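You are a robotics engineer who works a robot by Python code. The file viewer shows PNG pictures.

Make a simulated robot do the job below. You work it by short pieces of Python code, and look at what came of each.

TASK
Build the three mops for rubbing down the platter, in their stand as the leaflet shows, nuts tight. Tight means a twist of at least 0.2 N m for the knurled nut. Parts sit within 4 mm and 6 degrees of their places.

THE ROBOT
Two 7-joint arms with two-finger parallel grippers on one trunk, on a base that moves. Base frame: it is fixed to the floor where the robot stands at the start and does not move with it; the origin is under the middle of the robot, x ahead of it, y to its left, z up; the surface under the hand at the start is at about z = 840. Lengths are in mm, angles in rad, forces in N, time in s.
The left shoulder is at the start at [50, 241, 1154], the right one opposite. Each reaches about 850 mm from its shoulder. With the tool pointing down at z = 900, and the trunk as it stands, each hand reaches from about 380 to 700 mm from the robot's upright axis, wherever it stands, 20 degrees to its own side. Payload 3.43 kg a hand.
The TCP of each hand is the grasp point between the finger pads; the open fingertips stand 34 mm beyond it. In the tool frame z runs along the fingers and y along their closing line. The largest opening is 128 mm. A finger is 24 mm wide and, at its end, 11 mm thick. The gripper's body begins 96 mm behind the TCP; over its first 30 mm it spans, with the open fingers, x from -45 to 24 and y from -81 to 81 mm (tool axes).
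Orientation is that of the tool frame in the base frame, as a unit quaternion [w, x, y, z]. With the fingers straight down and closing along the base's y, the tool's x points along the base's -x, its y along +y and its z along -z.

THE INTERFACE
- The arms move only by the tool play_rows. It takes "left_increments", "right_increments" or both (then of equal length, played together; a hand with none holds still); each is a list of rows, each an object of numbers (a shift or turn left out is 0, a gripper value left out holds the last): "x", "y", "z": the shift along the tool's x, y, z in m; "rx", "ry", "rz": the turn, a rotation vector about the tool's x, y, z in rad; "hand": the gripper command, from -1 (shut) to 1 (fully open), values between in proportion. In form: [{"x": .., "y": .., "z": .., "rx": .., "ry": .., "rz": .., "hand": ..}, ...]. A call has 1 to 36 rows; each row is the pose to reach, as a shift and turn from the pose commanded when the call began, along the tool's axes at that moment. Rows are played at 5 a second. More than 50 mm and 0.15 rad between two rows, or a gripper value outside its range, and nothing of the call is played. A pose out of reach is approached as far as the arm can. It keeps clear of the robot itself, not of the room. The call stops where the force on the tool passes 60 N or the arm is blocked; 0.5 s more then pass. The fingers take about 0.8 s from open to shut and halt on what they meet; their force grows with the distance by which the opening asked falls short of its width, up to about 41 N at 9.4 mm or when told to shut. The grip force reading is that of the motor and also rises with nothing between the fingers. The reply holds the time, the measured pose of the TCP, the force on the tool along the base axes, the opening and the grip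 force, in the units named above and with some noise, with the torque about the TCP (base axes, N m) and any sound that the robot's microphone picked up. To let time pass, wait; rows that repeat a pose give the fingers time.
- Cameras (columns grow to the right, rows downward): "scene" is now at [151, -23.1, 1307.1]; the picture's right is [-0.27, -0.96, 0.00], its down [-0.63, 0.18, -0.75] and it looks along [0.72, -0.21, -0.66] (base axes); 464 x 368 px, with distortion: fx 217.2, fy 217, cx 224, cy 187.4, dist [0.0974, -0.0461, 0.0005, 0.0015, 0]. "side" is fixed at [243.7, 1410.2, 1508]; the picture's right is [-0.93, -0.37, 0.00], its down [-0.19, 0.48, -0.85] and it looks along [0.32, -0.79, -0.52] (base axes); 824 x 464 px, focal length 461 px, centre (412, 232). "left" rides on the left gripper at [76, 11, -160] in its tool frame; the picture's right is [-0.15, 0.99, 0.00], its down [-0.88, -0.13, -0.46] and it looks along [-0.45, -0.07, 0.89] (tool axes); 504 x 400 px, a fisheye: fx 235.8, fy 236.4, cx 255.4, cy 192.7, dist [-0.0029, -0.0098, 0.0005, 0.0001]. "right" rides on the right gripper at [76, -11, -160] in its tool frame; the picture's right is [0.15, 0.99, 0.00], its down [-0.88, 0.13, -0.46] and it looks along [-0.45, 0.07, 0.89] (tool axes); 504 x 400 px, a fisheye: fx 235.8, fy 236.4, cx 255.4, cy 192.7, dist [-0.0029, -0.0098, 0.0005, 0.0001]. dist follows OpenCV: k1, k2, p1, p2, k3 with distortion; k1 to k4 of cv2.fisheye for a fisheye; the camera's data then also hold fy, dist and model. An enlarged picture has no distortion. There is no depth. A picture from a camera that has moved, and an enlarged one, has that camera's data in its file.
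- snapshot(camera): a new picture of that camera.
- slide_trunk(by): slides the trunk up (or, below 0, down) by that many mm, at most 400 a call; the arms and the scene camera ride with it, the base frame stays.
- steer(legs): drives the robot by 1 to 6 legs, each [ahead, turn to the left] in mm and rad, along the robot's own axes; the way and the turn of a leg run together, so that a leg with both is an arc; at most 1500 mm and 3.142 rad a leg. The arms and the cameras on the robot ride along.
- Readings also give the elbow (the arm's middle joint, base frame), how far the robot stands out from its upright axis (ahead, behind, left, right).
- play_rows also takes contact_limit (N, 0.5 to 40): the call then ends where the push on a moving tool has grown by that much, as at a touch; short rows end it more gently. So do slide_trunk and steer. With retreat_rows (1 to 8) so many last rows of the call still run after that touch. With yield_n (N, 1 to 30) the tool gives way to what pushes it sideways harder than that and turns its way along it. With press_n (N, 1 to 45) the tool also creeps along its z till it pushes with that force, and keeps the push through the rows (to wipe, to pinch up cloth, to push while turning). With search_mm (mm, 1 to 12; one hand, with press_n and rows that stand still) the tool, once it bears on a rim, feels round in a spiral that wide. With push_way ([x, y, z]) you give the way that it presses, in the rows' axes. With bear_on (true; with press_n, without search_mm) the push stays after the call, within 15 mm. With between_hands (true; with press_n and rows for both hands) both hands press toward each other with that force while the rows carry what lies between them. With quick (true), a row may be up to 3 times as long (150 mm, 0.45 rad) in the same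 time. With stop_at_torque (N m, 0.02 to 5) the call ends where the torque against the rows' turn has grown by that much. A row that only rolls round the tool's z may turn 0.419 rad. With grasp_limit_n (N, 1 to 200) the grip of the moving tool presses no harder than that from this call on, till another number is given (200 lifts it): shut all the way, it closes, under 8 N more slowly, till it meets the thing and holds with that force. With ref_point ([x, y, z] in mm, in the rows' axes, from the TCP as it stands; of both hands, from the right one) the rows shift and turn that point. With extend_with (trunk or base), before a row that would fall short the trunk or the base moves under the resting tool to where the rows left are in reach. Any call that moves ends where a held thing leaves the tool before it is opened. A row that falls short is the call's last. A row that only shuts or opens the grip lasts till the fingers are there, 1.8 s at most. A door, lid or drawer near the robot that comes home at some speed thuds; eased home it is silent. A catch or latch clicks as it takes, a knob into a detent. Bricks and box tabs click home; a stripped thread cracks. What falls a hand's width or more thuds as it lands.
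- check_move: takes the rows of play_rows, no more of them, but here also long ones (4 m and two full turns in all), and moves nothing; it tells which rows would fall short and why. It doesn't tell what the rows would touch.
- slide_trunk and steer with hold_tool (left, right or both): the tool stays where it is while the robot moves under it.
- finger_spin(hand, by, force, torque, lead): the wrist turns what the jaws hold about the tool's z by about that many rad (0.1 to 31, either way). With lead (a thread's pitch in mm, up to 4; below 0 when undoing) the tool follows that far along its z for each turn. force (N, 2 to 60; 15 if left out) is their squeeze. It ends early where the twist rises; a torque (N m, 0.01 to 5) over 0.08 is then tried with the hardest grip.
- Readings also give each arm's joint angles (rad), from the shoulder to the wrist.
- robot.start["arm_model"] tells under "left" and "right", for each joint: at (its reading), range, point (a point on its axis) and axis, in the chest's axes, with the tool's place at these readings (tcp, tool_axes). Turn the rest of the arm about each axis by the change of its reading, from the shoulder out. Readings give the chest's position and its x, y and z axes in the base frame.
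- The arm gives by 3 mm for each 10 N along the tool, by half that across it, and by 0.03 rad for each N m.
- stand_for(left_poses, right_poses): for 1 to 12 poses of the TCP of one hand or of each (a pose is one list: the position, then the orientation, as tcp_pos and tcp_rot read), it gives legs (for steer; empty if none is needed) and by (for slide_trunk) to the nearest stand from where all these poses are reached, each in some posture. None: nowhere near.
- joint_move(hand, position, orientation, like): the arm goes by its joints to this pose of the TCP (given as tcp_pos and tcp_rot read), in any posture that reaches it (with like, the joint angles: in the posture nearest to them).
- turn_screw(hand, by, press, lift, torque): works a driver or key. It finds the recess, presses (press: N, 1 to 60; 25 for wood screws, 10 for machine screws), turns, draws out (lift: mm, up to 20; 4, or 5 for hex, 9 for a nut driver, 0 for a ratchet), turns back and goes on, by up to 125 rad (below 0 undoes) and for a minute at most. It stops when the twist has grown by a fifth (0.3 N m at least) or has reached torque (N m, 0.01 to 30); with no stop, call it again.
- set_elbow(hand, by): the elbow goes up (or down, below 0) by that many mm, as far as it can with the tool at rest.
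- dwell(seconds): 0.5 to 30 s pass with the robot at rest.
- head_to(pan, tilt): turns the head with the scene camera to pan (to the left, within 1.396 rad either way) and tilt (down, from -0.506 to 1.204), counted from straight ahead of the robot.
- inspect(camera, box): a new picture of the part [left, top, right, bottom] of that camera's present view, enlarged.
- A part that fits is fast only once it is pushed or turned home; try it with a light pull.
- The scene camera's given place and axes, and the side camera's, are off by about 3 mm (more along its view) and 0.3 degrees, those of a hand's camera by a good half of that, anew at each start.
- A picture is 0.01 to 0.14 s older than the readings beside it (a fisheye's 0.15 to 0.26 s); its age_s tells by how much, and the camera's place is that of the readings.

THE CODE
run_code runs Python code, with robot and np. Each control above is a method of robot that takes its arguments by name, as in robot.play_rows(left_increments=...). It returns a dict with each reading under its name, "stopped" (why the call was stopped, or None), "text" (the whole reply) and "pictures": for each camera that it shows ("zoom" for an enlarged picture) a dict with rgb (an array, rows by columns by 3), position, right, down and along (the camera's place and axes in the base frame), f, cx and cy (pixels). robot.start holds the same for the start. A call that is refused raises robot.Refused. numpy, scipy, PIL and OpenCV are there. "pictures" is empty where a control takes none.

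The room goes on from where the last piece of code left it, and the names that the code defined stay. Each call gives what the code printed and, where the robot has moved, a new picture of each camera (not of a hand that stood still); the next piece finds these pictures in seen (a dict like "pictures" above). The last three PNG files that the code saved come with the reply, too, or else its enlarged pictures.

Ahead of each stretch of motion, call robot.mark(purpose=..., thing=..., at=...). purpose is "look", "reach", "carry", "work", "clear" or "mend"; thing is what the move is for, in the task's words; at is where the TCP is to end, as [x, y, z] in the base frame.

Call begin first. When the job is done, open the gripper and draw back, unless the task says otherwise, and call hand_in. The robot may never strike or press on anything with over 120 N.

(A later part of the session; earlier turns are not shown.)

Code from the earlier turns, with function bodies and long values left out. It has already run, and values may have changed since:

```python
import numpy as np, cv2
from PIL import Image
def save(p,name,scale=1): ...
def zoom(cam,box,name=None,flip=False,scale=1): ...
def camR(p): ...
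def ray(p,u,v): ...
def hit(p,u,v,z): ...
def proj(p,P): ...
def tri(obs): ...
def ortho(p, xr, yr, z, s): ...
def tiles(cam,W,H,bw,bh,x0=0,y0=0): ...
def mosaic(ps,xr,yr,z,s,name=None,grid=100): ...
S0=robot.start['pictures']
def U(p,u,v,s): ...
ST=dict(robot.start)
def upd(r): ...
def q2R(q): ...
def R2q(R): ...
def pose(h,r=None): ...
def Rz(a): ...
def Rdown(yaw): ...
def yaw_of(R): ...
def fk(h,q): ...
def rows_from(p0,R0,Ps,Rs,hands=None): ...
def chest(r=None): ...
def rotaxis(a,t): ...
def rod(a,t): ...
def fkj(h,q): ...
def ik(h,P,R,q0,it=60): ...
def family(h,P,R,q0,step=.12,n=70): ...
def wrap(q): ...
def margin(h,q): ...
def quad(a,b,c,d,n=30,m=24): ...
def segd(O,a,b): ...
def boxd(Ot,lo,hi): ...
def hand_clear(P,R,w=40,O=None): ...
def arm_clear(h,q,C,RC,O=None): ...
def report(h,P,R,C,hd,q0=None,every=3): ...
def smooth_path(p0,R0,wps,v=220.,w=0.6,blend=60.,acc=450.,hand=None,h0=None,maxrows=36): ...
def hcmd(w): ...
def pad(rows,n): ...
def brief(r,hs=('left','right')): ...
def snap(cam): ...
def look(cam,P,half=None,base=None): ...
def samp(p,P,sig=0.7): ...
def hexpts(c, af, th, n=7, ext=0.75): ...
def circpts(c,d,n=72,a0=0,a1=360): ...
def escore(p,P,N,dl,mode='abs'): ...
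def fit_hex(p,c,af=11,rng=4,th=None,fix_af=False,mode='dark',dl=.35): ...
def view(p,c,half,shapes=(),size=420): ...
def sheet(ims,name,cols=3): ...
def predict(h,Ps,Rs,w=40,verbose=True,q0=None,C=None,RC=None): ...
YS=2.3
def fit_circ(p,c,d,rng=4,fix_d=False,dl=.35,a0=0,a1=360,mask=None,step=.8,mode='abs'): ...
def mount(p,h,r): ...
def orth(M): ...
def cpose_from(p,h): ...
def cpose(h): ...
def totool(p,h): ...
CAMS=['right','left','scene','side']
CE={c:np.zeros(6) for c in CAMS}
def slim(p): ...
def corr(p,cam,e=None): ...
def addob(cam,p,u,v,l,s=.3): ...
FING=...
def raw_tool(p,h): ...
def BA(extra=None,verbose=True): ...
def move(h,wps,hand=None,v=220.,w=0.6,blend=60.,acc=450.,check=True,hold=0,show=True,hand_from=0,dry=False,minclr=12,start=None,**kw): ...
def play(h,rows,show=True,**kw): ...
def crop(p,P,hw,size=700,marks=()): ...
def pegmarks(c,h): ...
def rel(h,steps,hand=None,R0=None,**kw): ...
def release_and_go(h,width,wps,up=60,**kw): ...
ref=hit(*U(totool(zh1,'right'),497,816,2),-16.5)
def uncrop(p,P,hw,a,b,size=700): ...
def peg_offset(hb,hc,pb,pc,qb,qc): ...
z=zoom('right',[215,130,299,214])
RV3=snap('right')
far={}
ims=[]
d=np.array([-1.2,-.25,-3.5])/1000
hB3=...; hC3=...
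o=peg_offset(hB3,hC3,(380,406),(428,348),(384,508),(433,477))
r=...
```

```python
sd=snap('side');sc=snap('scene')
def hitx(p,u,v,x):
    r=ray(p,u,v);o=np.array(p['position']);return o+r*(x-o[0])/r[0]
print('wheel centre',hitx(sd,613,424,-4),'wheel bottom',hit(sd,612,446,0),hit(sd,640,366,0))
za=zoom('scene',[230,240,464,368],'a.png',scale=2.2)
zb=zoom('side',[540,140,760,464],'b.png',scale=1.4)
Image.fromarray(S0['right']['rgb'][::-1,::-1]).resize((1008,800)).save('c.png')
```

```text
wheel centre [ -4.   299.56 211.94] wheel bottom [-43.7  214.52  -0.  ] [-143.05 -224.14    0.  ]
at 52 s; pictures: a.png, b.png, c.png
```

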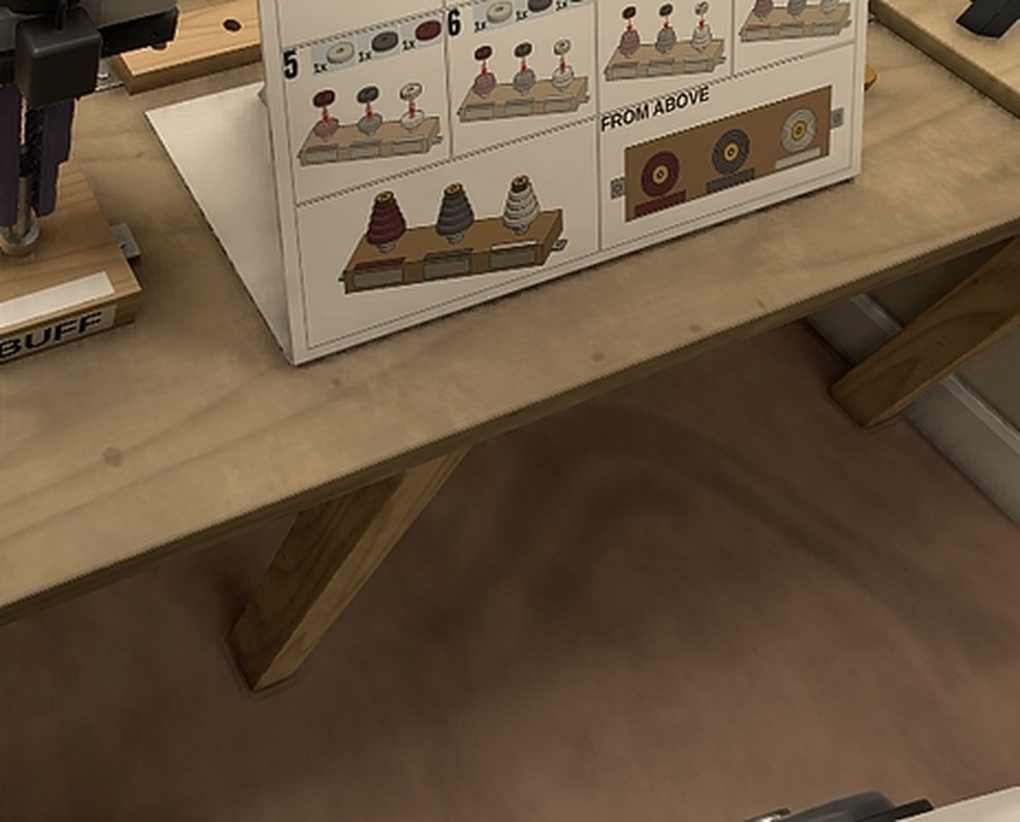

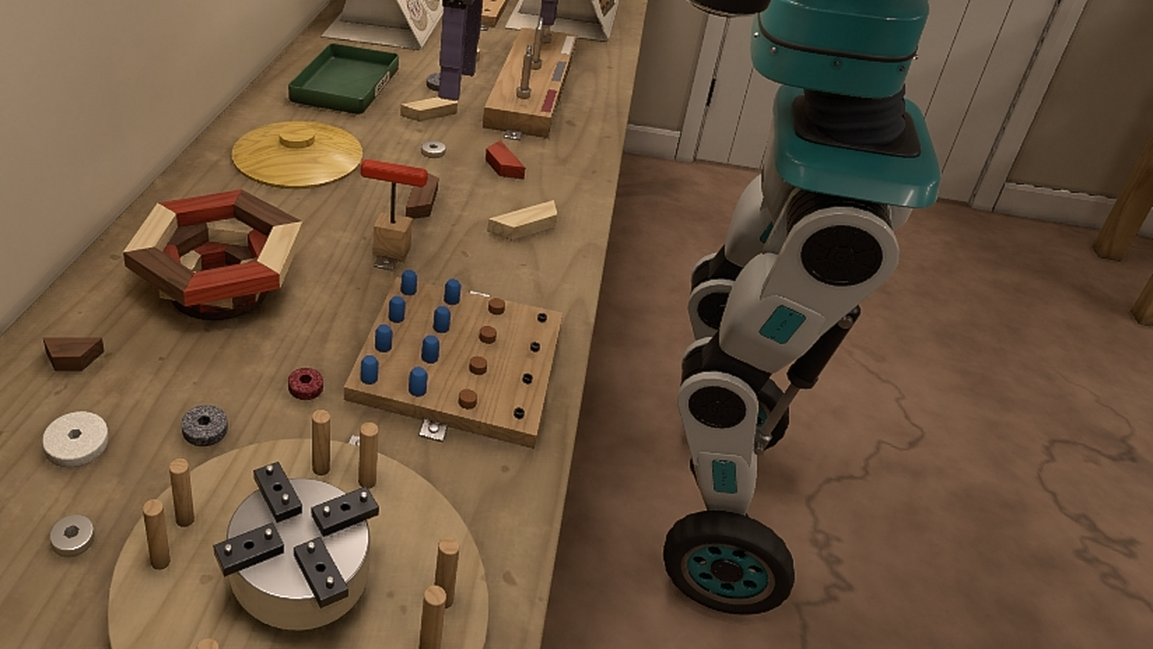

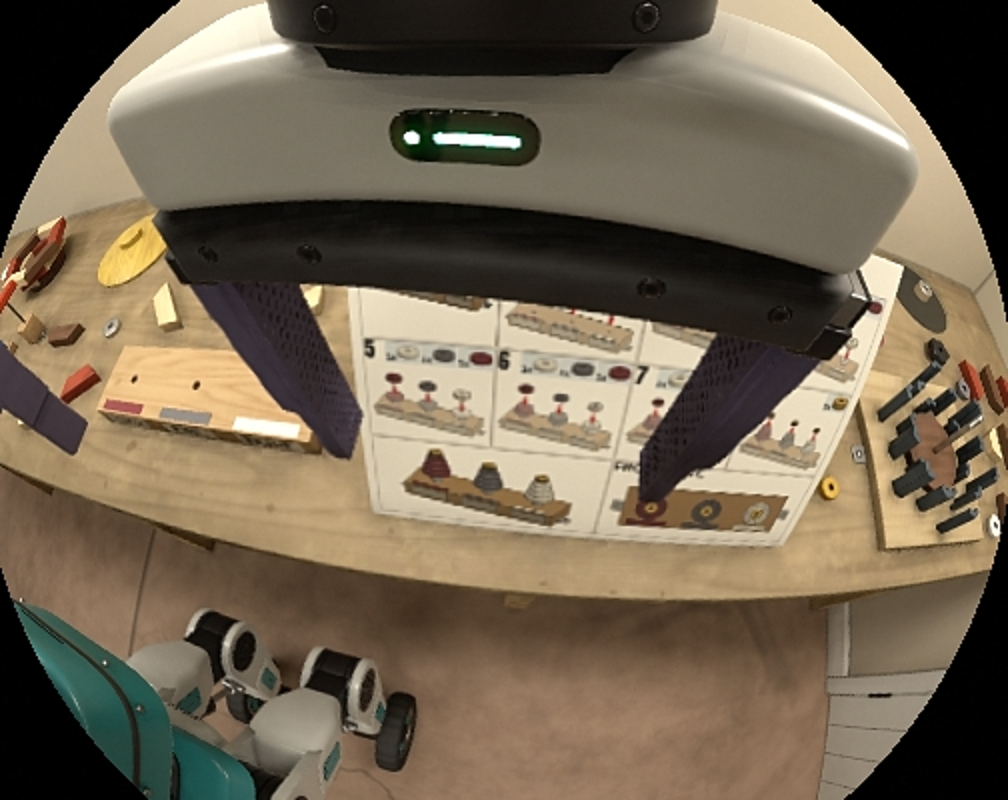

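```python
TH=2.27;UB=np.array([np.cos(np.radians(TH)),np.sin(np.radians(TH))]);VB=np.array([-UB[1],UB[0]])
def uv(p): return np.array([np.dot(p[:2],UB),np.dot(p[:2],VB)])
for nm,(u,v) in [('legA',(255,690)),('legA2',(296,677)),('legA3',(231,640)),('legB',(866,429)),('legB2',(832,389))]:
    p=hit(*U(za,u,v,2.2),0);print(nm,p,uv(p))
for u,v in[(0,605),(1018,213)]: p=hit(*U(za,u,v,2.2),840);print('edge',p,uv(p))
p=hit(*U(za,1018,521,2.2),0);print('wall',p,uv(p));p=hit(*U(za,800,318,2.2),0);print('wall',p,uv(p))
for z_ in(100,115,130): print('wheel hub',hit(*U(zb,727,572,1.4),z_),hit(*U(zb,722,408,1.4),z_+330))
print('wheel width',hit(*U(zb,665,560,1.4),115),hit(*U(zb,795,572,1.4),115))
for u,v in[(1110,258),(1145,322)]: print('other table leg',hit(*U(zb,u,v,1.4),0))
HD=-90+TH
def stand(u,v): return np.r_[UB*u+VB*v,1220]
q0=[1.8,.8,-1.7,1.5,-1.4,1.4,0]
def best(P,yaw,u,v,h='left'):
    C=stand(u,v);RC=Rz(HD);R=Rdown(yaw);P=np.array(P,float)
    f=family(h,RC.T@(P-C),RC.T@R,q0);o=[]
    for q in f:
        q=wrap(q);m=margin(h,q)[:6].min()
        if m>.12 and q[0]>.9 and q[1]<1.5: c,e=arm_clear(h,q,C,RC);o.append((c,m,q,e))
    if not o: return print('  ',P,'stand',u,v,'none')
    o.sort(key=lambda a:abs(a[2][2]+1.85));a=o[0];b=max(o,key=lambda a:a[0])
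    print('  ',P,'stand',u,v,'hand %.0f'%hand_clear(P,R,70),'typ clr %.0f m %.2f'%a[:2],a[2],'| best %.0f'%b[0],b[2])
for nm,P,vs in[('wA',[622,-592,876],(-600,-700,-800,-900)),('rA',[709,-632,876],(-500,-650,-800)),('n2',[740,-563,876],(-600,-700,-800)),('wash',[835,-860,876],(-750,-850)),('rB',[545,-728,876],(-500,-650,-800,-950)),('n1',[438,-750,876],(-400,-500,-950))]:
    print(nm)
    for v in vs: best(P,0,10,v)
```

```text
legA [ 348.05 -414.4     0.  ] [ 331.36 -427.86]
legA2 [ 346.16 -466.19    0.  ] [ 327.42 -479.54]
legA3 [ 400.   -410.47    0.  ] [ 383.43 -425.99]
legB [  383.36 -1367.98     0.  ] [  328.87 -1382.09]
legB2 [  439.96 -1373.76     0.  ] [  385.2  -1390.11]
edge [290.14 -74.84 840.  ] [286.95 -86.28]
edge [ 319.4  -765.19  840.  ] [ 288.84 -777.24]
wall [  239.18 -1447.51     0.  ] [  181.65 -1455.84]
wall [  537.92 -1426.06     0.  ] [  481.01 -1446.25]
wheel hub [-19.47 211.03 100.  ] [ 58.94 177.11 430.  ]
wheel hub [-16.67 223.8  115.  ] [ 61.51 194.27 445.  ]
wheel hub [-13.86 236.58 130.  ] [ 64.08 211.43 460.  ]
wheel width [ 83.88 238.7  115.  ] [-124.76  180.36  115.  ]
other table leg [ -990.03 -1320.35     0.  ]
other table leg [ -990.77 -1026.82     0.  ]
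wA
   [ 622. -592.  876.] stand 10 -600 none
   [ 622. -592.  876.] stand 10 -700 none
   [ 622. -592.  876.] stand 10 -800 none
   [ 622. -592.  876.] stand 10 -900 none
rA
   [ 709. -632.  876.] stand 10 -500 none
   [ 709. -632.  876.] stand 10 -650 none
   [ 709. -632.  876.] stand 10 -800 none
n2
   [ 740. -563.  876.] stand 10 -600 none
   [ 740. -563.  876.] stand 10 -700 none
   [ 740. -563.  876.] stand 10 -800 none
wash
   [ 835. -860.  876.] stand 10 -750 none
   [ 835. -860.  876.] stand 10 -850 none
rB
   [ 545. -728.  876.] stand 10 -500 none
   [ 545. -728.  876.] stand 10 -650 none
   [ 545. -728.  876.] stand 10 -800 none
   [ 545. -728.  876.] stand 10 -950 none
n1
   [ 438. -750.  876.] stand 10 -400 hand 0 typ clr -0 m 0.54 [ 1.53  1.39 -1.89  1.97 -1.72  1.24  2.14] | best 43 [ 1.92 -0.27  2.33  1.97  1.47  0.84 -0.01]
   [ 438. -750.  876.] stand 10 -500 none
   [ 438. -750.  876.] stand 10 -950 none
at 52 s; pictures: none, as the robot has not moved
```

```python
def postures(h,P,R,C,RC):
    out=[]
    for seed in([1.8,.8,-1.7,1.5,-1.4,1.4,0],[2.2,1.2,-2.,1.5,-1.4,1.2,1.5],[0,2.,.3,1.5,-1.4,1.2,1.5],[2.2,.9,-1.2,1.5,-1.,1.2,-1.5]):
        for q in family(h,RC.T@(np.array(P,float)-C),RC.T@R,seed,step=.15,n=45):
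            q=wrap(q)
            if margin(h,q)[:6].min()>.05 and all(np.abs(q-s).max()>.25 for s in out): out.append(q)
    return out
def best(P,yaw,u,v,h='left',hd=None):
    C=stand(u,v);RC=Rz(HD if hd is None else hd);R=Rdown(yaw)
    print('  ',P,'stand',u,v,'hand %.0f'%hand_clear(np.array(P,float),R,70))
    for q in sorted(postures(h,P,R,C,RC),key=lambda q:q[0]):
        if q[4]<0: c,e=arm_clear(h,q,C,RC);print('       ',q,'m %.2f clr %.0f'%(margin(h,q)[:6].min(),c),e.round())
best([622,-592,876],0,10,-700);best([622,-592,876],0,10,-900);best([835,-860,876],0,10,-800)
```

```text
[622, -592, 876] stand 10 -700 hand 54
        [ 0.52  2.33 -2.15  1.9  -0.22  0.32 -0.22] m 0.23 clr 45 [ 512. -621. 1390.]
        [ 0.63  2.39 -2.16  1.9  -0.55  0.36  0.06] m 0.18 clr 43 [ 500. -595. 1387.]
        [ 0.77  2.46 -2.16  1.9  -0.88  0.45  0.31] m 0.11 clr 41 [ 483. -563. 1377.]
   [622, -592, 876] stand 10 -900 hand 54
        [ 1.1   1.73  2.49  1.39 -1.74 -1.14  1.62] m 0.08 clr 46 [ 590. -865. 1234.]
        [ 1.38  1.7   2.15  1.39 -1.67 -1.2   1.61] m 0.42 clr 45 [ 592. -871. 1220.]
        [ 1.67  1.68  1.81  1.39 -1.62 -1.23  1.61] m 0.75 clr 45 [ 592. -875. 1210.]
        [ 1.97  1.68  1.48  1.39 -1.58 -1.27  1.6 ] m 0.74 clr 44 [ 592. -877. 1201.]
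        [ 2.26  1.69  1.14  1.39 -1.54 -1.3   1.6 ] m 0.70 clr 42 [ 592. -880. 1192.]
        [ 2.55  1.71  0.8   1.39 -1.49 -1.35  1.61] m 0.42 clr 41 [ 591. -883. 1179.]
        [ 2.8   1.77  0.46  1.39 -1.4  -1.42  1.62] m 0.16 clr 38 [ 589. -887. 1159.]
        [ 2.9   2.3  -0.3   1.39 -0.71 -1.9   1.88] m 0.07 clr 12 [ 521. -863. 1029.]
   [835, -860, 876] stand 10 -800 hand 263
        [-0.09  1.84 -1.36  0.95 -0.14  0.9   0.1 ] m 0.72 clr 160 [ 589. -837. 1283.]
        [ 0.24  1.83 -1.51  0.95 -0.38  0.92  0.21] m 0.74 clr 147 [ 589. -814. 1278.]
        [ 0.58  1.83 -1.66  0.95 -0.61  0.96  0.31] m 0.74 clr 132 [ 588. -793. 1269.]
        [ 0.92  1.85 -1.81  0.95 -0.83  1.03  0.39] m 0.72 clr 114 [ 586. -772. 1256.]
        [ 1.26  1.88 -1.94  0.95 -1.07  1.11  0.46] m 0.63 clr 92 [ 583. -753. 1236.]
        [ 1.6   1.92 -2.02  0.95 -1.32  1.23  0.51] m 0.55 clr 64 [ 578. -738. 1209.]
        [ 1.92  1.99 -2.05  0.95 -1.59  1.36  0.53] m 0.52 clr 33 [ 571. -729. 1174.]
        [ 2.22  2.05 -2.03  0.95 -1.88  1.51  0.5 ] m 0.49 clr 7 [ 564. -732. 1135.]
        [ 2.51  2.12 -1.97  0.95 -2.18  1.65  0.43] m 0.35 clr 8 [ 556. -749. 1099.]
        [ 2.77  2.17 -1.89  0.95 -2.5   1.76  0.32] m 0.20 clr 34 [ 549. -777. 1070.]
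at 52 s; pictures: none, as the robot has not moved
```

```python
CE={c:np.zeros(6) for c in CAMS}
ims=[];ob=[]
for cam in('left','scene','side'):
    z=look(cam,[541,262,849]);f=fit_hex(z,[541,262,849],12,12 if cam!='side' else 14);g=fit_circ(z,f['c'],32,1.6);print(cam,f,g)
    ims.append(view(z,f['c'],30,[hexpts(f['c'],f['af'],f['th'])[0],circpts(g['c'],g['d'])[0]]));ob.append((z,*proj(z,f['c'])[0]))
print(tri(ob));sheet(ims,'a.png')
zfl=zoom('left',[213,125,297,209]);zfl2=zoom('left',[190,140,330,220]);save(zfl2,'b.png',2)
zs=ob[2][0];crop(zs,[541,262,845],25).save('c.png')
```

```text
left {'c': array([539.04, 259.49, 849.  ]), 'af': np.float64(11.775078996068043), 'th': np.float64(0.5613422549519278), 's': np.float64(0.8410249352455139)} {'c': array([538.78, 259.64, 849.  ]), 'd': np.float64(34.87131228340379), 's': np.float64(0.7083531618118286)}
scene {'c': array([540.76, 255.66, 849.  ]), 'af': np.float64(12.005645931945187), 'th': np.float64(1.325337314921704), 's': np.float64(0.4972743093967438)} {'c': array([540.32, 255.35, 849.  ]), 'd': np.float64(35.26774465902244), 's': np.float64(0.4919666349887848)}
side {'c': array([540.63, 255.5 , 849.  ]), 'af': np.float64(11.769020466349225), 'th': np.float64(1.708778073309599), 's': np.float64(0.5806124806404114)} {'c': array([540.38, 256.28, 849.  ]), 'd': np.float64(34.88048099686071), 's': np.float64(0.39604657888412476)}
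(array([540.32, 257.11, 848.52]), [2.2072425037328602, 1.466310799073261, 1.1938961303855555])
at 52 s; pictures: a.png, b.png, c.png
```

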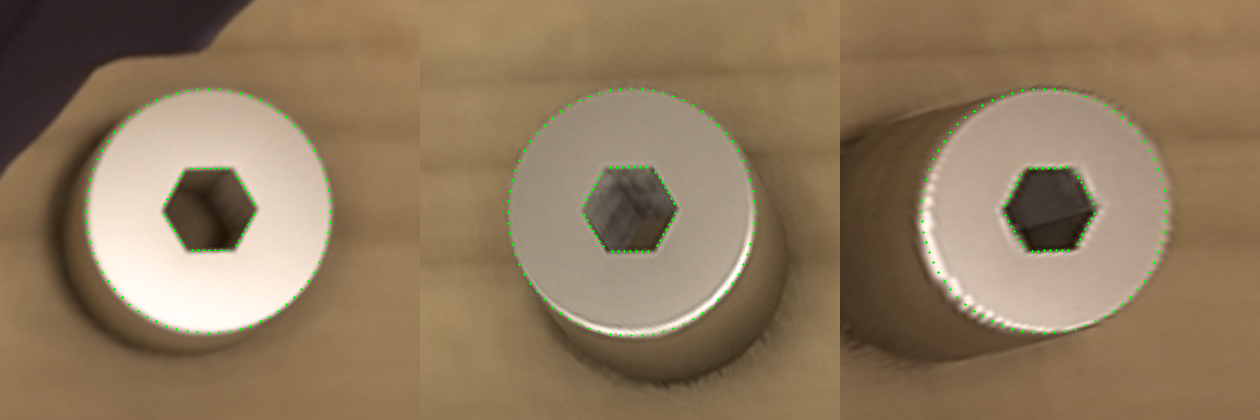

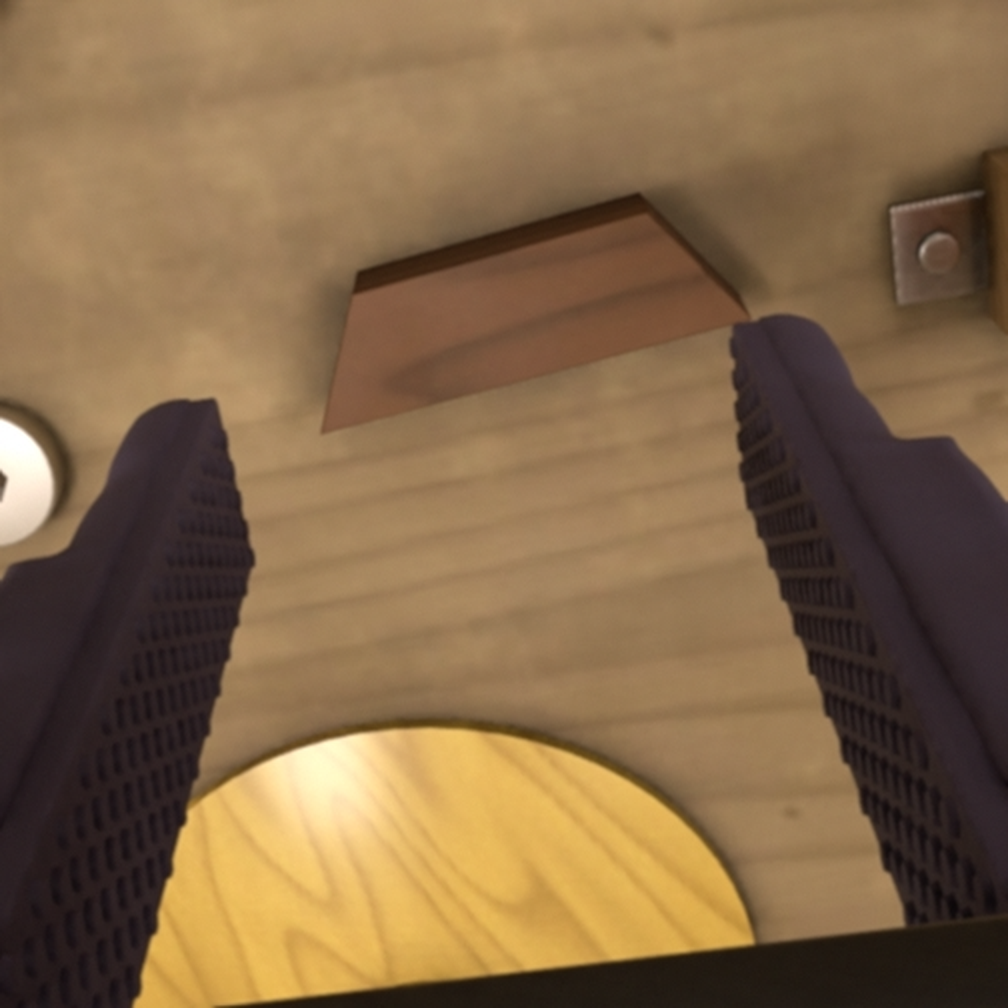

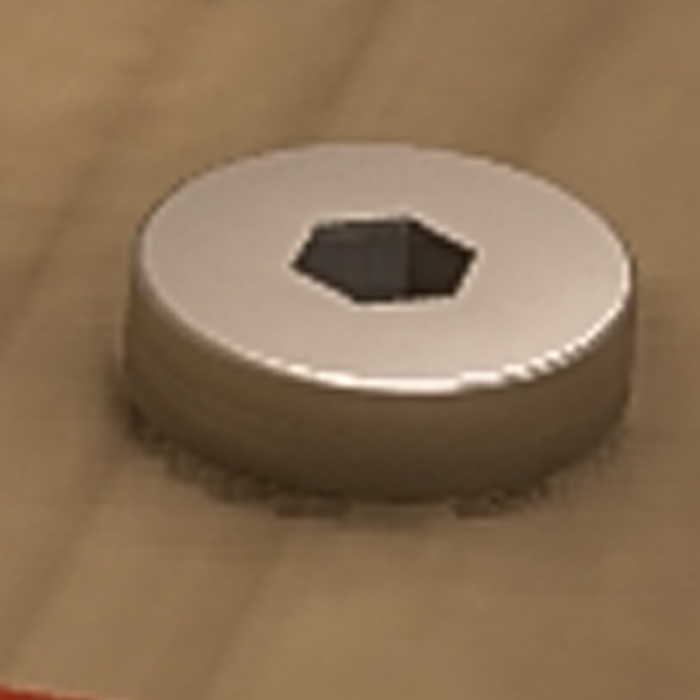

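```python
t=totool(zfl2,'left');print('left finger corners',hit(*U(t,216,400,2),34),hit(*U(t,733,324,2),34))
addob('left',*ob[0],'w1',.15);addob('scene',*ob[1],'w1',.2);addob('side',*ob[2],'w1',.4)
FING.append(('left',slim(zfl2),U(zfl2,216,400,2)[1:],U(zfl2,733,324,2)[1:]))
def plan(h,wps,hand=None,pre=None,v=220.,w=.6,blend=50.,acc=450.,width=None):
    p0,R0=cpose(h);Ps,Rs,_=smooth_path(p0,R0,wps,v,w,blend,acc)
    rows=rows_from(p0,R0,Ps,Rs,[None if hand is None else hcmd(hand)]*len(Ps))
    predict(h,Ps,Rs,width or hand or ST[h+'_gripper_width'])
    return ([dict(hand=hcmd(pre))] if pre is not None else [])+rows
def both(rl,rr,**kw):
    n=max(len(rl),len(rr));a=dict(left_increments=pad(rl,n),right_increments=pad(rr,n))
    t=robot.check_move(**a)['text']
    if 'every row is in reach' not in t: raise RuntimeError(t)
    r=upd(robot.play_rows(**a,**kw));brief(r);return r
P,R=cpose('right')
robot.mark(purpose='clear',thing='spindle',at=[370,-150,1085])
play('right',[dict(hand=hcmd(50))],show=False)
rr=plan('right',[(P+[0,0,85],R),([370,-150,1085],Rdown(YS))],blend=18,width=50)
rl=plan('left',[([535,270,985],Rdown(180)),([540,258,917],Rdown(180))],hand=54,blend=35)
robot.mark(purpose='reach',thing='washer',at=[540,258,876])
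r=both(rl,rr)
zw=look('left',[540,258,849]);f=fit_hex(zw,[540,258,849],12,5);g=fit_circ(zw,f['c'],35,1.6);print(f,g)
sheet([view(zw,f['c'],30,[hexpts(f['c'],f['af'],f['th'])[0],circpts(g['c'],g['d'])[0]]),Image.fromarray(zw['rgb'])],'a.png')
P,R=cpose('left');print(P,R.T@(f['c']-P))
```

```text
left finger corners [  9.75 -30.98  34.  ] [10.17 34.65 34.  ]
pred: rows 7 hand clr 55 arm clr 102 margin 0.45 [ 2.1   0.72 -1.82  2.06 -1.18  1.49  1.23] [ 264. -431. 1338.]
pred: rows 8 hand clr 310 arm clr 387 margin 0.31 [ 1.49  0.71 -1.65  1.38 -1.61  1.43 -2.46] [ 297.  429. 1197.]
t 55.2 stopped: None
  left [541.5 258.3 917.2] yaw 180.0 z-axis [-0.11 -0.11] w 54.1 gf 0.0 F [-0.2, -0.3, 1.0] T [0.02, 0.03, 0.02] 
     q [1.471, 0.714, -1.625, 1.381, -1.621, 1.436, -2.468] elb [298.3, 431.6, 1191.3]
  right [ 368.6 -150.8 1085.6] yaw 2.5 z-axis [ 0.01 -0.46] w 49.8 gf 0.0 F [-0.6, 1.1, 0.5] T [-0.01, -0.02, -0.01] 
     q [2.096, 0.717, -1.815, 2.063, -1.176, 1.496, 1.236] elb [266.3, -429.6, 1337.4]
  base [-4.2, -3.2, 0.001] chest [-0.5, 0.8, 1219.7] out [589.0, 280.0, 493.0, 495.0]
{'c': array([538.42, 260.63, 849.  ]), 'af': np.float64(11.78643047113227), 'th': np.float64(1.5450458722943488), 's': np.float64(0.8145182728767395)} {'c': array([538.47, 260.64, 849.  ]), 'd': np.float64(35.01302243781996), 's': np.float64(0.7555186748504639)}
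[540.69 258.52 915.44] [ 2.12  2.26 66.44]
at 55 s; pictures: scene, right, left, side, a.png
```

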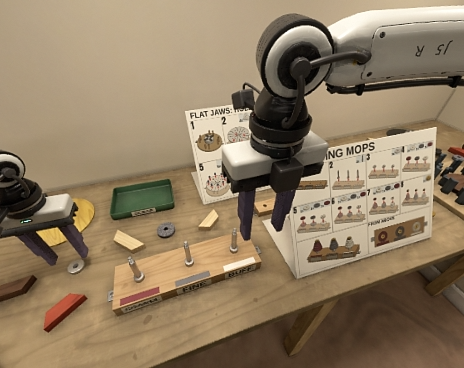

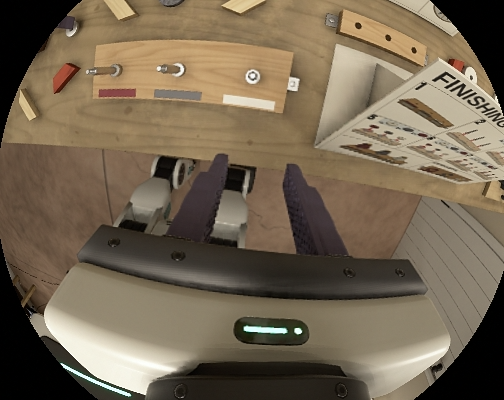

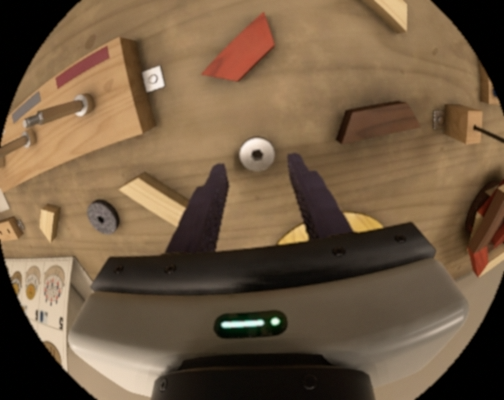

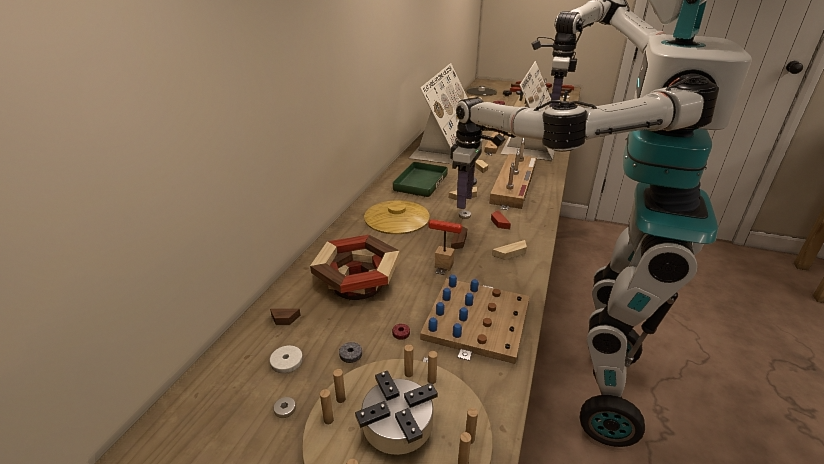

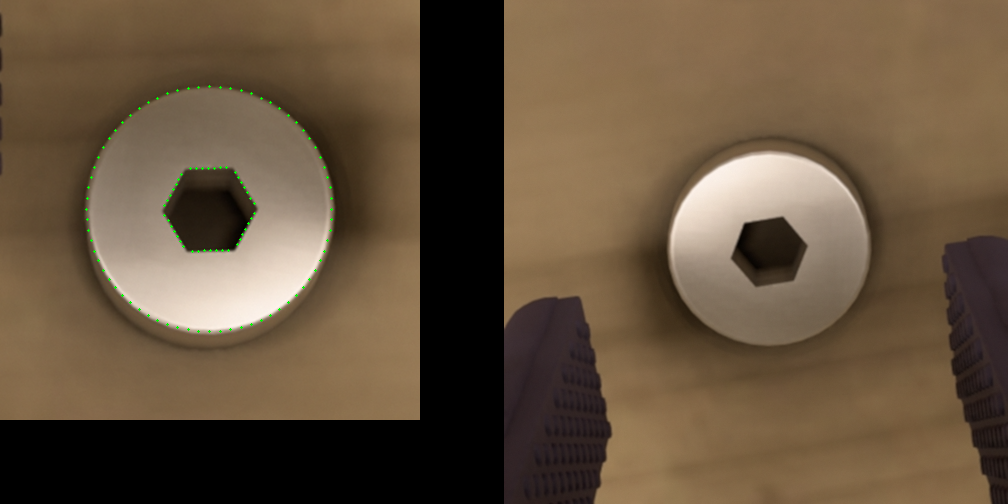

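```python
addob('left',zw,*proj(zw,f['c'])[0],'w1',.15)
zs=look('side',[540,258,870]);wc=np.array([540.5,255.8,849])
mk=[np.array([wc+[dx,dy,dz] for dx in(-12,0,12) for dy in(27+11,) for dz in(32,42,52)]),circpts(wc,35,24)[0]]
zc=look('scene',[540,258,870])
sheet([crop(zs,wc+[0,10,20],45,marks=mk),crop(zc,wc+[0,0,20],55,marks=[np.array([wc+[dx,dy,32] for dx in(-12,12) for dy in(-38,-27,27,38)])])],'a.png')
```

```text
at 55 s; pictures: a.png
```

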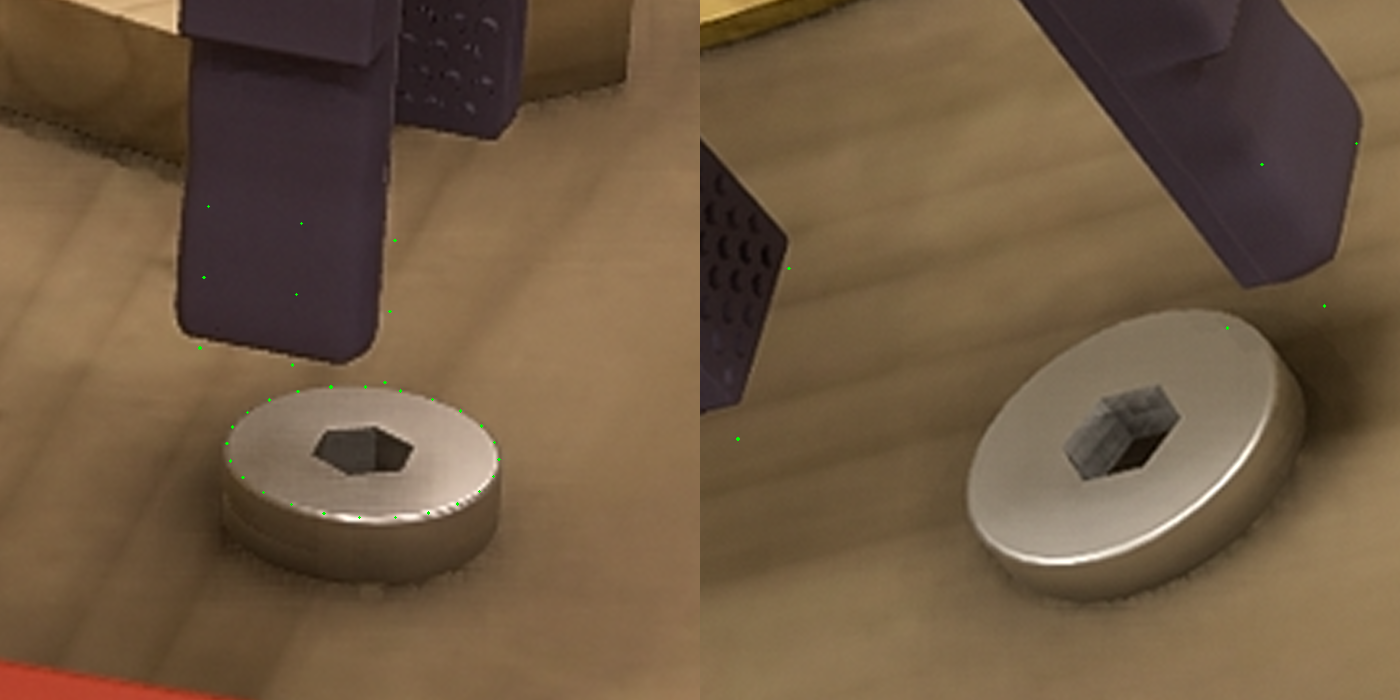

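```python
r=rel('left',[(-1.5,.2,-8),(-2.9,.4,-18),(-2.9,.4,-28),(-2.9,.4,-36),(-2.9,.4,-41)],contact_limit=4)
if r['stopped'] is None:
    r=play('left',[dict(hand=-1)])
zw2=look('left',[540,258,849]);zs=look('side',[540,258,860])
sheet([Image.fromarray(zw2['rgb']).resize((700,700),Image.LANCZOS),crop(zs,wc+[0,10,0],35)],'a.png')
```

```text
t 57.2 stopped: None
  left [536.9 258.8 878.1] yaw 180.0 z-axis [-0.11 -0.11] w 54.1 gf 0.0 F [-0.8, 0.6, -0.2] T [-0.02, 0.0, 0.01] 
     q [1.41, 0.703, -1.667, 1.36, -1.648, 1.347, -2.47] elb [293.9, 425.6, 1180.5]
  base [-4.2, -3.2, 0.001] chest [0.8, -0.2, 1222.3] out [585.0, 280.0, 491.0, 495.0]
  TEXT: ["left joints allow a turn about the tool's z of: [0.524, -5.411]"]
  cpose [537.07 259.84 877.15] yaw -179.96 meanF None
t 58.2 stopped: None
  left [536.8 258.9 878.3] yaw 180.0 z-axis [0.23 0.23] w 34.5 gf 41.3 F [0.7, 0.1, 0.8] T [0.0, 0.02, -0.02] 
     q [1.412, 0.702, -1.67, 1.365, -1.656, 1.349, -2.463] elb [293.9, 425.6, 1180.5]
  base [-4.2, -3.2, 0.001] chest [0.8, -0.2, 1222.3] out [585.0, 280.0, 491.0, 495.0]
  TEXT: ["left joints allow a turn about the tool's z of: [0.524, -5.411]"]
at 58 s; pictures: scene, left, side, a.png
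```

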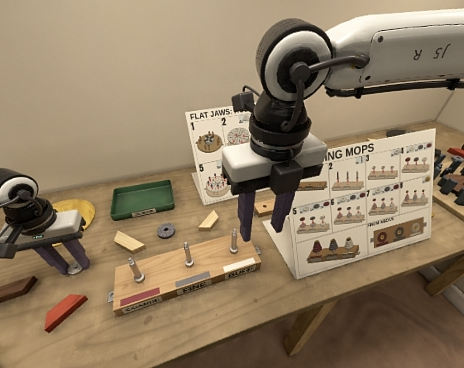

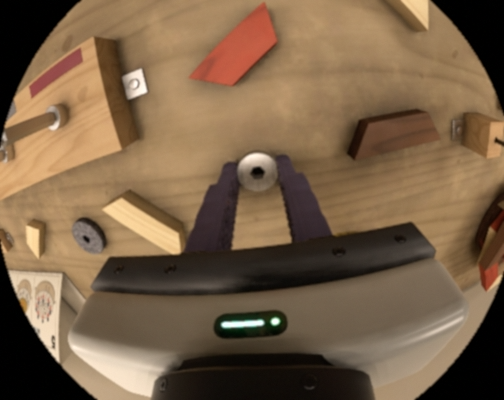

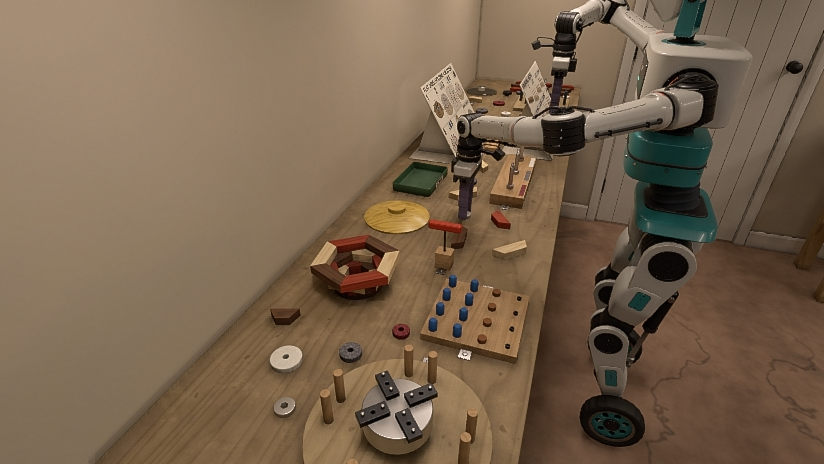

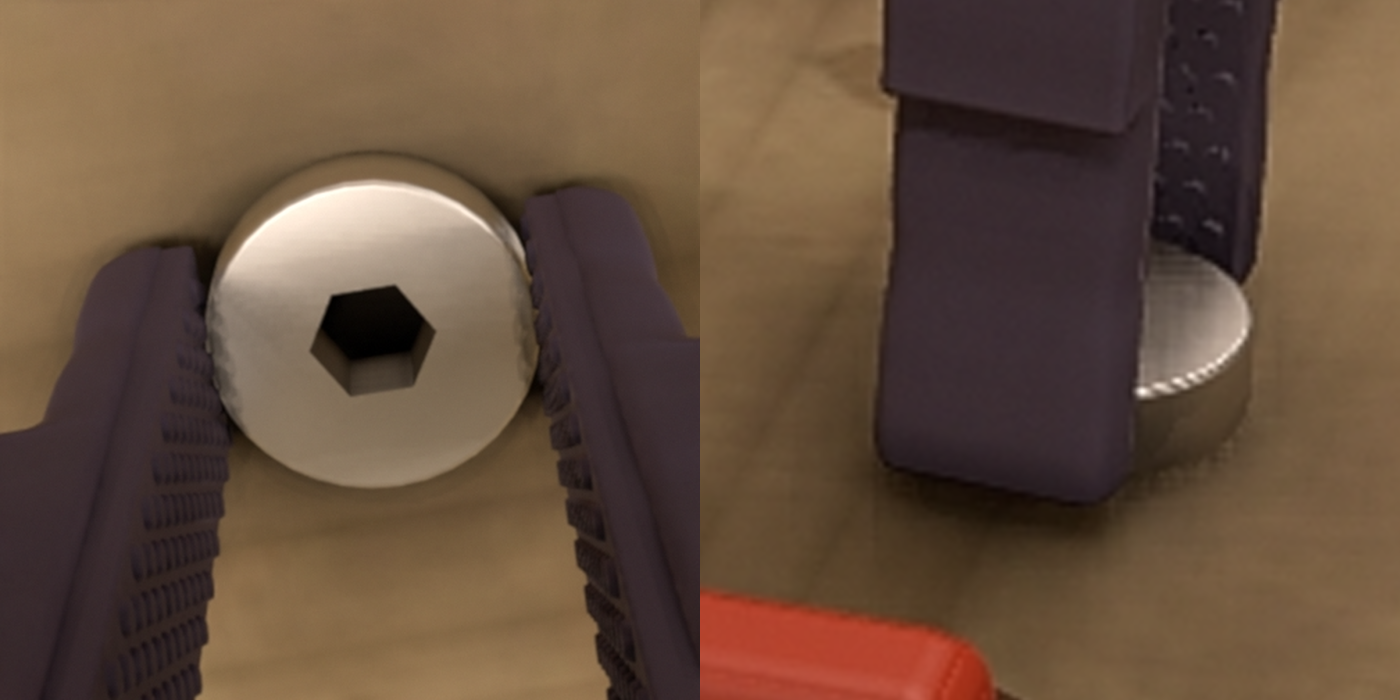

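```python
def held(h,zt,d,rng=4,name=None):
    """hexagon and rim of the held part in the tool frame; returns centre, flats' normal angle about tool z"""
    z=zoom(h,[213,130,297,214]) if d<50 else zoom(h,[208,124,304,220])
    t=totool(z,h);f=fit_hex(t,[0,1.8,zt],12,rng);g=fit_circ(t,f['c'],d-1,1.2)
    print('held',f,g)
    if name: sheet([view(t,f['c'],d/2+8,[hexpts(f['c'],f['af'],f['th'])[0],circpts(g['c'],g['d'])[0]]),Image.fromarray(z['rgb'])],name)
    return f,g,z
def place_yaw(th_tool,near,th_sp=-27.7):
    # flats' normal in base = yaw - th_tool
    y=th_sp+th_tool
    return y+60*np.round((near-y)/60)
f,g,_=held('left',28.1,36,name='a.png')
yw=place_yaw(f['th'],205);print(yw)
P,R=cpose('left')
robot.mark(purpose='carry',thing='washer',at=[441,100,926])
r=move('left',[(P+[0,0,45],R),([470,150,1025],Rdown(yw-3)),([441,100.5,1012],Rdown(yw))],blend=[25,35])
tipS=np.array([444.1,96.6,962])
z2=look('scene',tipS+[0,0,5]);z3=look('side',tipS+[0,0,5]);z1=zoom('left',[213,105,297,189])
sheet([crop(z2,tipS+[0,0,8],35),crop(z3,tipS+[0,0,8],35)],'b.png');save(z1,'c.png',1.6)
```

```text
held {'c': array([-1.23,  1.76, 28.1 ]), 'af': np.float64(11.826634250069835), 'th': np.float64(-1.3141931382934118), 's': np.float64(0.7077212333679199)} {'c': array([-1.22,  1.78, 28.1 ]), 'd': np.float64(34.94646731839002), 's': np.float64(0.6208566427230835)}
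210.98580686170658
pred: rows 9 hand clr 284 arm clr 346 margin 0.40 [ 1.64  0.53 -1.57  1.78 -1.51  1.59 -1.35] [ 328.  379. 1240.]
t 60.6 stopped: None
  left [ 441.8  100.8 1011.5] yaw -149.0 z-axis [ 0.25 -0.05] w 34.5 gf 41.2 F [-0.4, -0.6, 0.0] T [0.0, 0.02, 0.03] 
     q [1.634, 0.527, -1.569, 1.782, -1.513, 1.59, -1.347] elb [328.5, 379.2, 1242.6]
  base [-4.2, -3.2, 0.001] chest [0.8, -0.1, 1222.3] out [494.0, 280.0, 436.0, 495.0]
  cpose [ 439.98  101.04 1010.95] yaw -149.10 tilt [ 0.19 -0.16] err [-1.02  0.54 -1.05]
at 61 s; pictures: scene, left, side, a.png, b.png, c.png
```

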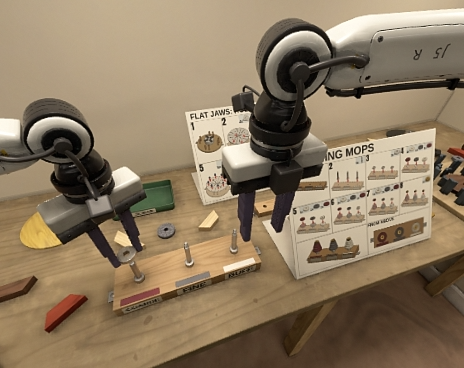

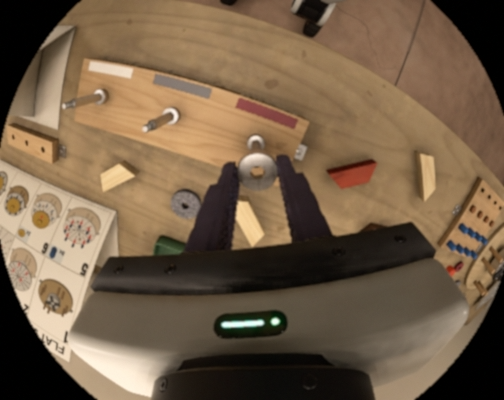

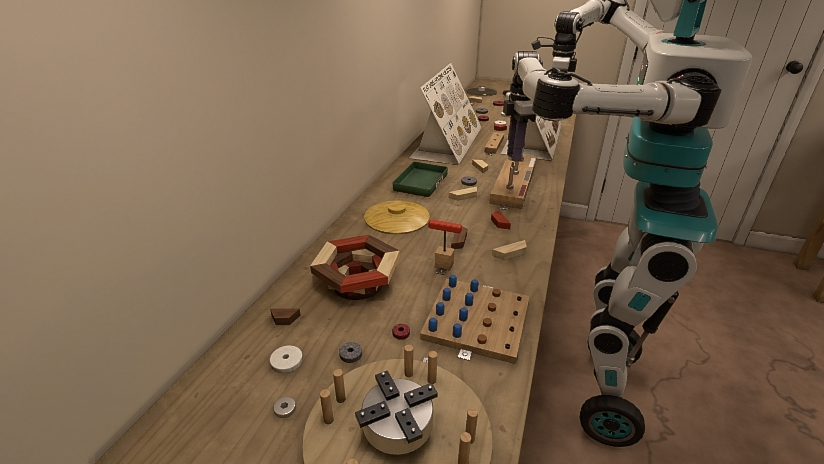

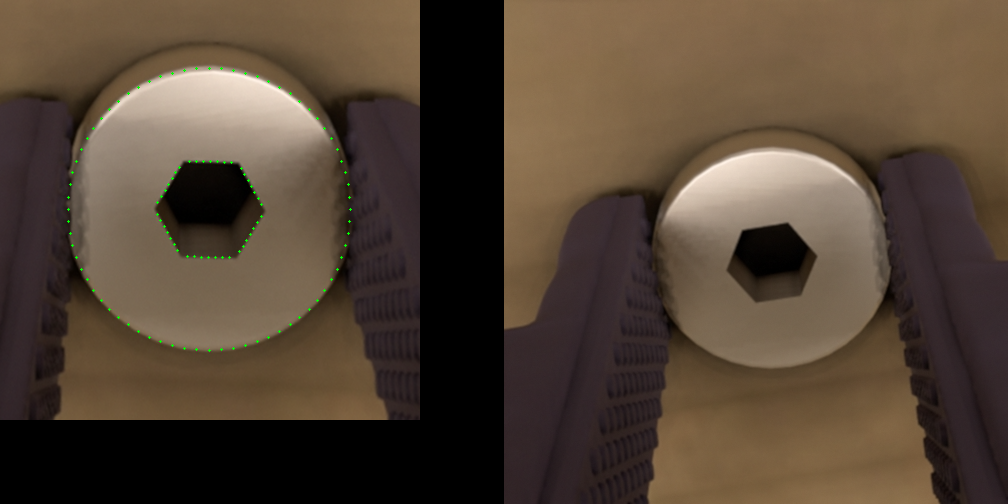

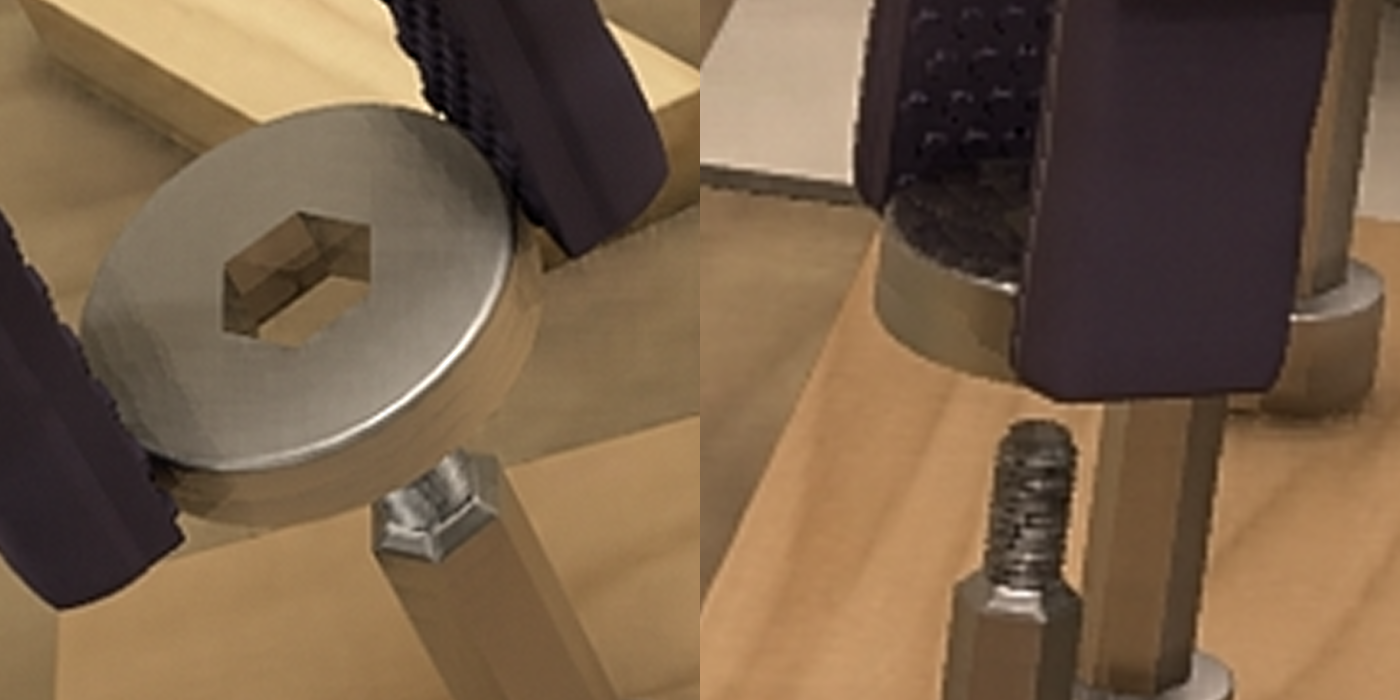

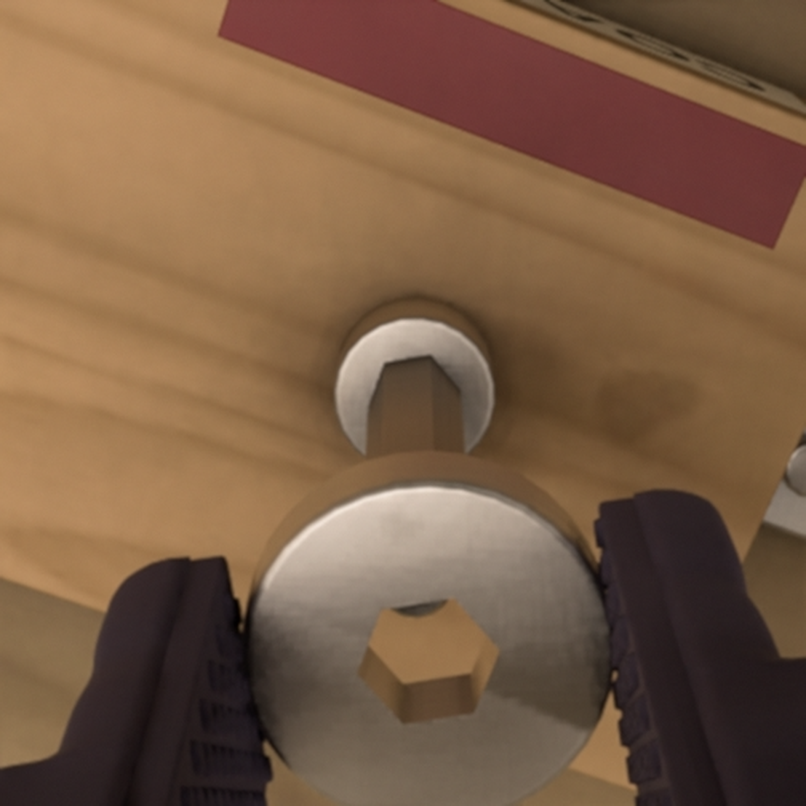

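```python
f,g,_=held('left',28.1,36)
b=snap('left');P,R=cpose('left');cs=[];ims=[]
for i in range(3):
    c0=np.array([441+4.6*i,100.5-115*i,888]);zz=look('left',c0,base=b);k=fit_circ(zz,c0,21.2,5);cs.append(k['c']);print(k)
    ims.append(view(zz,k['c'],18,[circpts(k['c'],k['d'])[0]]))
sheet(ims,'a.png')
print('spacing',np.linalg.norm(cs[0]-cs[1]),np.linalg.norm(cs[2]-cs[1]))
hole=P+R@f['c'];print('hole',hole,'collar',cs[0],'d',cs[0]-hole)
print('tip far edge',hit(*U(z1,421,615,1.6),962))
k=fit_hex(z2,[444,96.6,983],12,4,mode='abs',th=-27.7);print('scene hole',k)
print('side tip',[hit(*uncrop(z3,tipS+[0,0,8],35,340,432),zz) for zz in(961,962,963)],'side rim left',hit(*uncrop(z3,tipS+[0,0,8],35,183,235),983))
```

```text
held {'c': array([-1.11,  1.35, 28.1 ]), 'af': np.float64(11.625241703591685), 'th': np.float64(-5.9469359729646065), 's': np.float64(0.1695580631494522)} {'c': array([-1.13,  1.93, 28.1 ]), 'd': np.float64(34.5425652566319), 's': np.float64(0.470905601978302)}
{'c': array([441.52, 102.29, 888.  ]), 'd': np.float64(21.252804302455594), 's': np.float64(0.5748821496963501)}
{'c': array([446.26, -11.99, 888.  ]), 'd': np.float64(21.072180730922682), 's': np.float64(0.6577938795089722)}
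{'c': array([ 450.72, -126.37,  888.  ]), 'd': np.float64(21.081532904696978), 's': np.float64(0.42012736201286316)}
spacing 114.37565331077141 114.47511603806224
hole [440.33 102.68 982.84] collar [441.52 102.29 888.  ] d [  1.19  -0.39 -94.84]
tip far edge [443.57 103.89 962.  ]
scene hole {'c': array([443.37,  97.53, 983.  ]), 'af': np.float64(12.02924409658422), 'th': np.float64(-27.100901435487557), 's': np.float64(0.3862260580062866)}
side tip [array([444.16,  95.46, 961.  ]), array([443.79,  97.86, 962.  ]), array([443.43, 100.26, 963.  ])] side rim left [459.65 106.07 983.  ]
at 61 s; pictures: a.png
```

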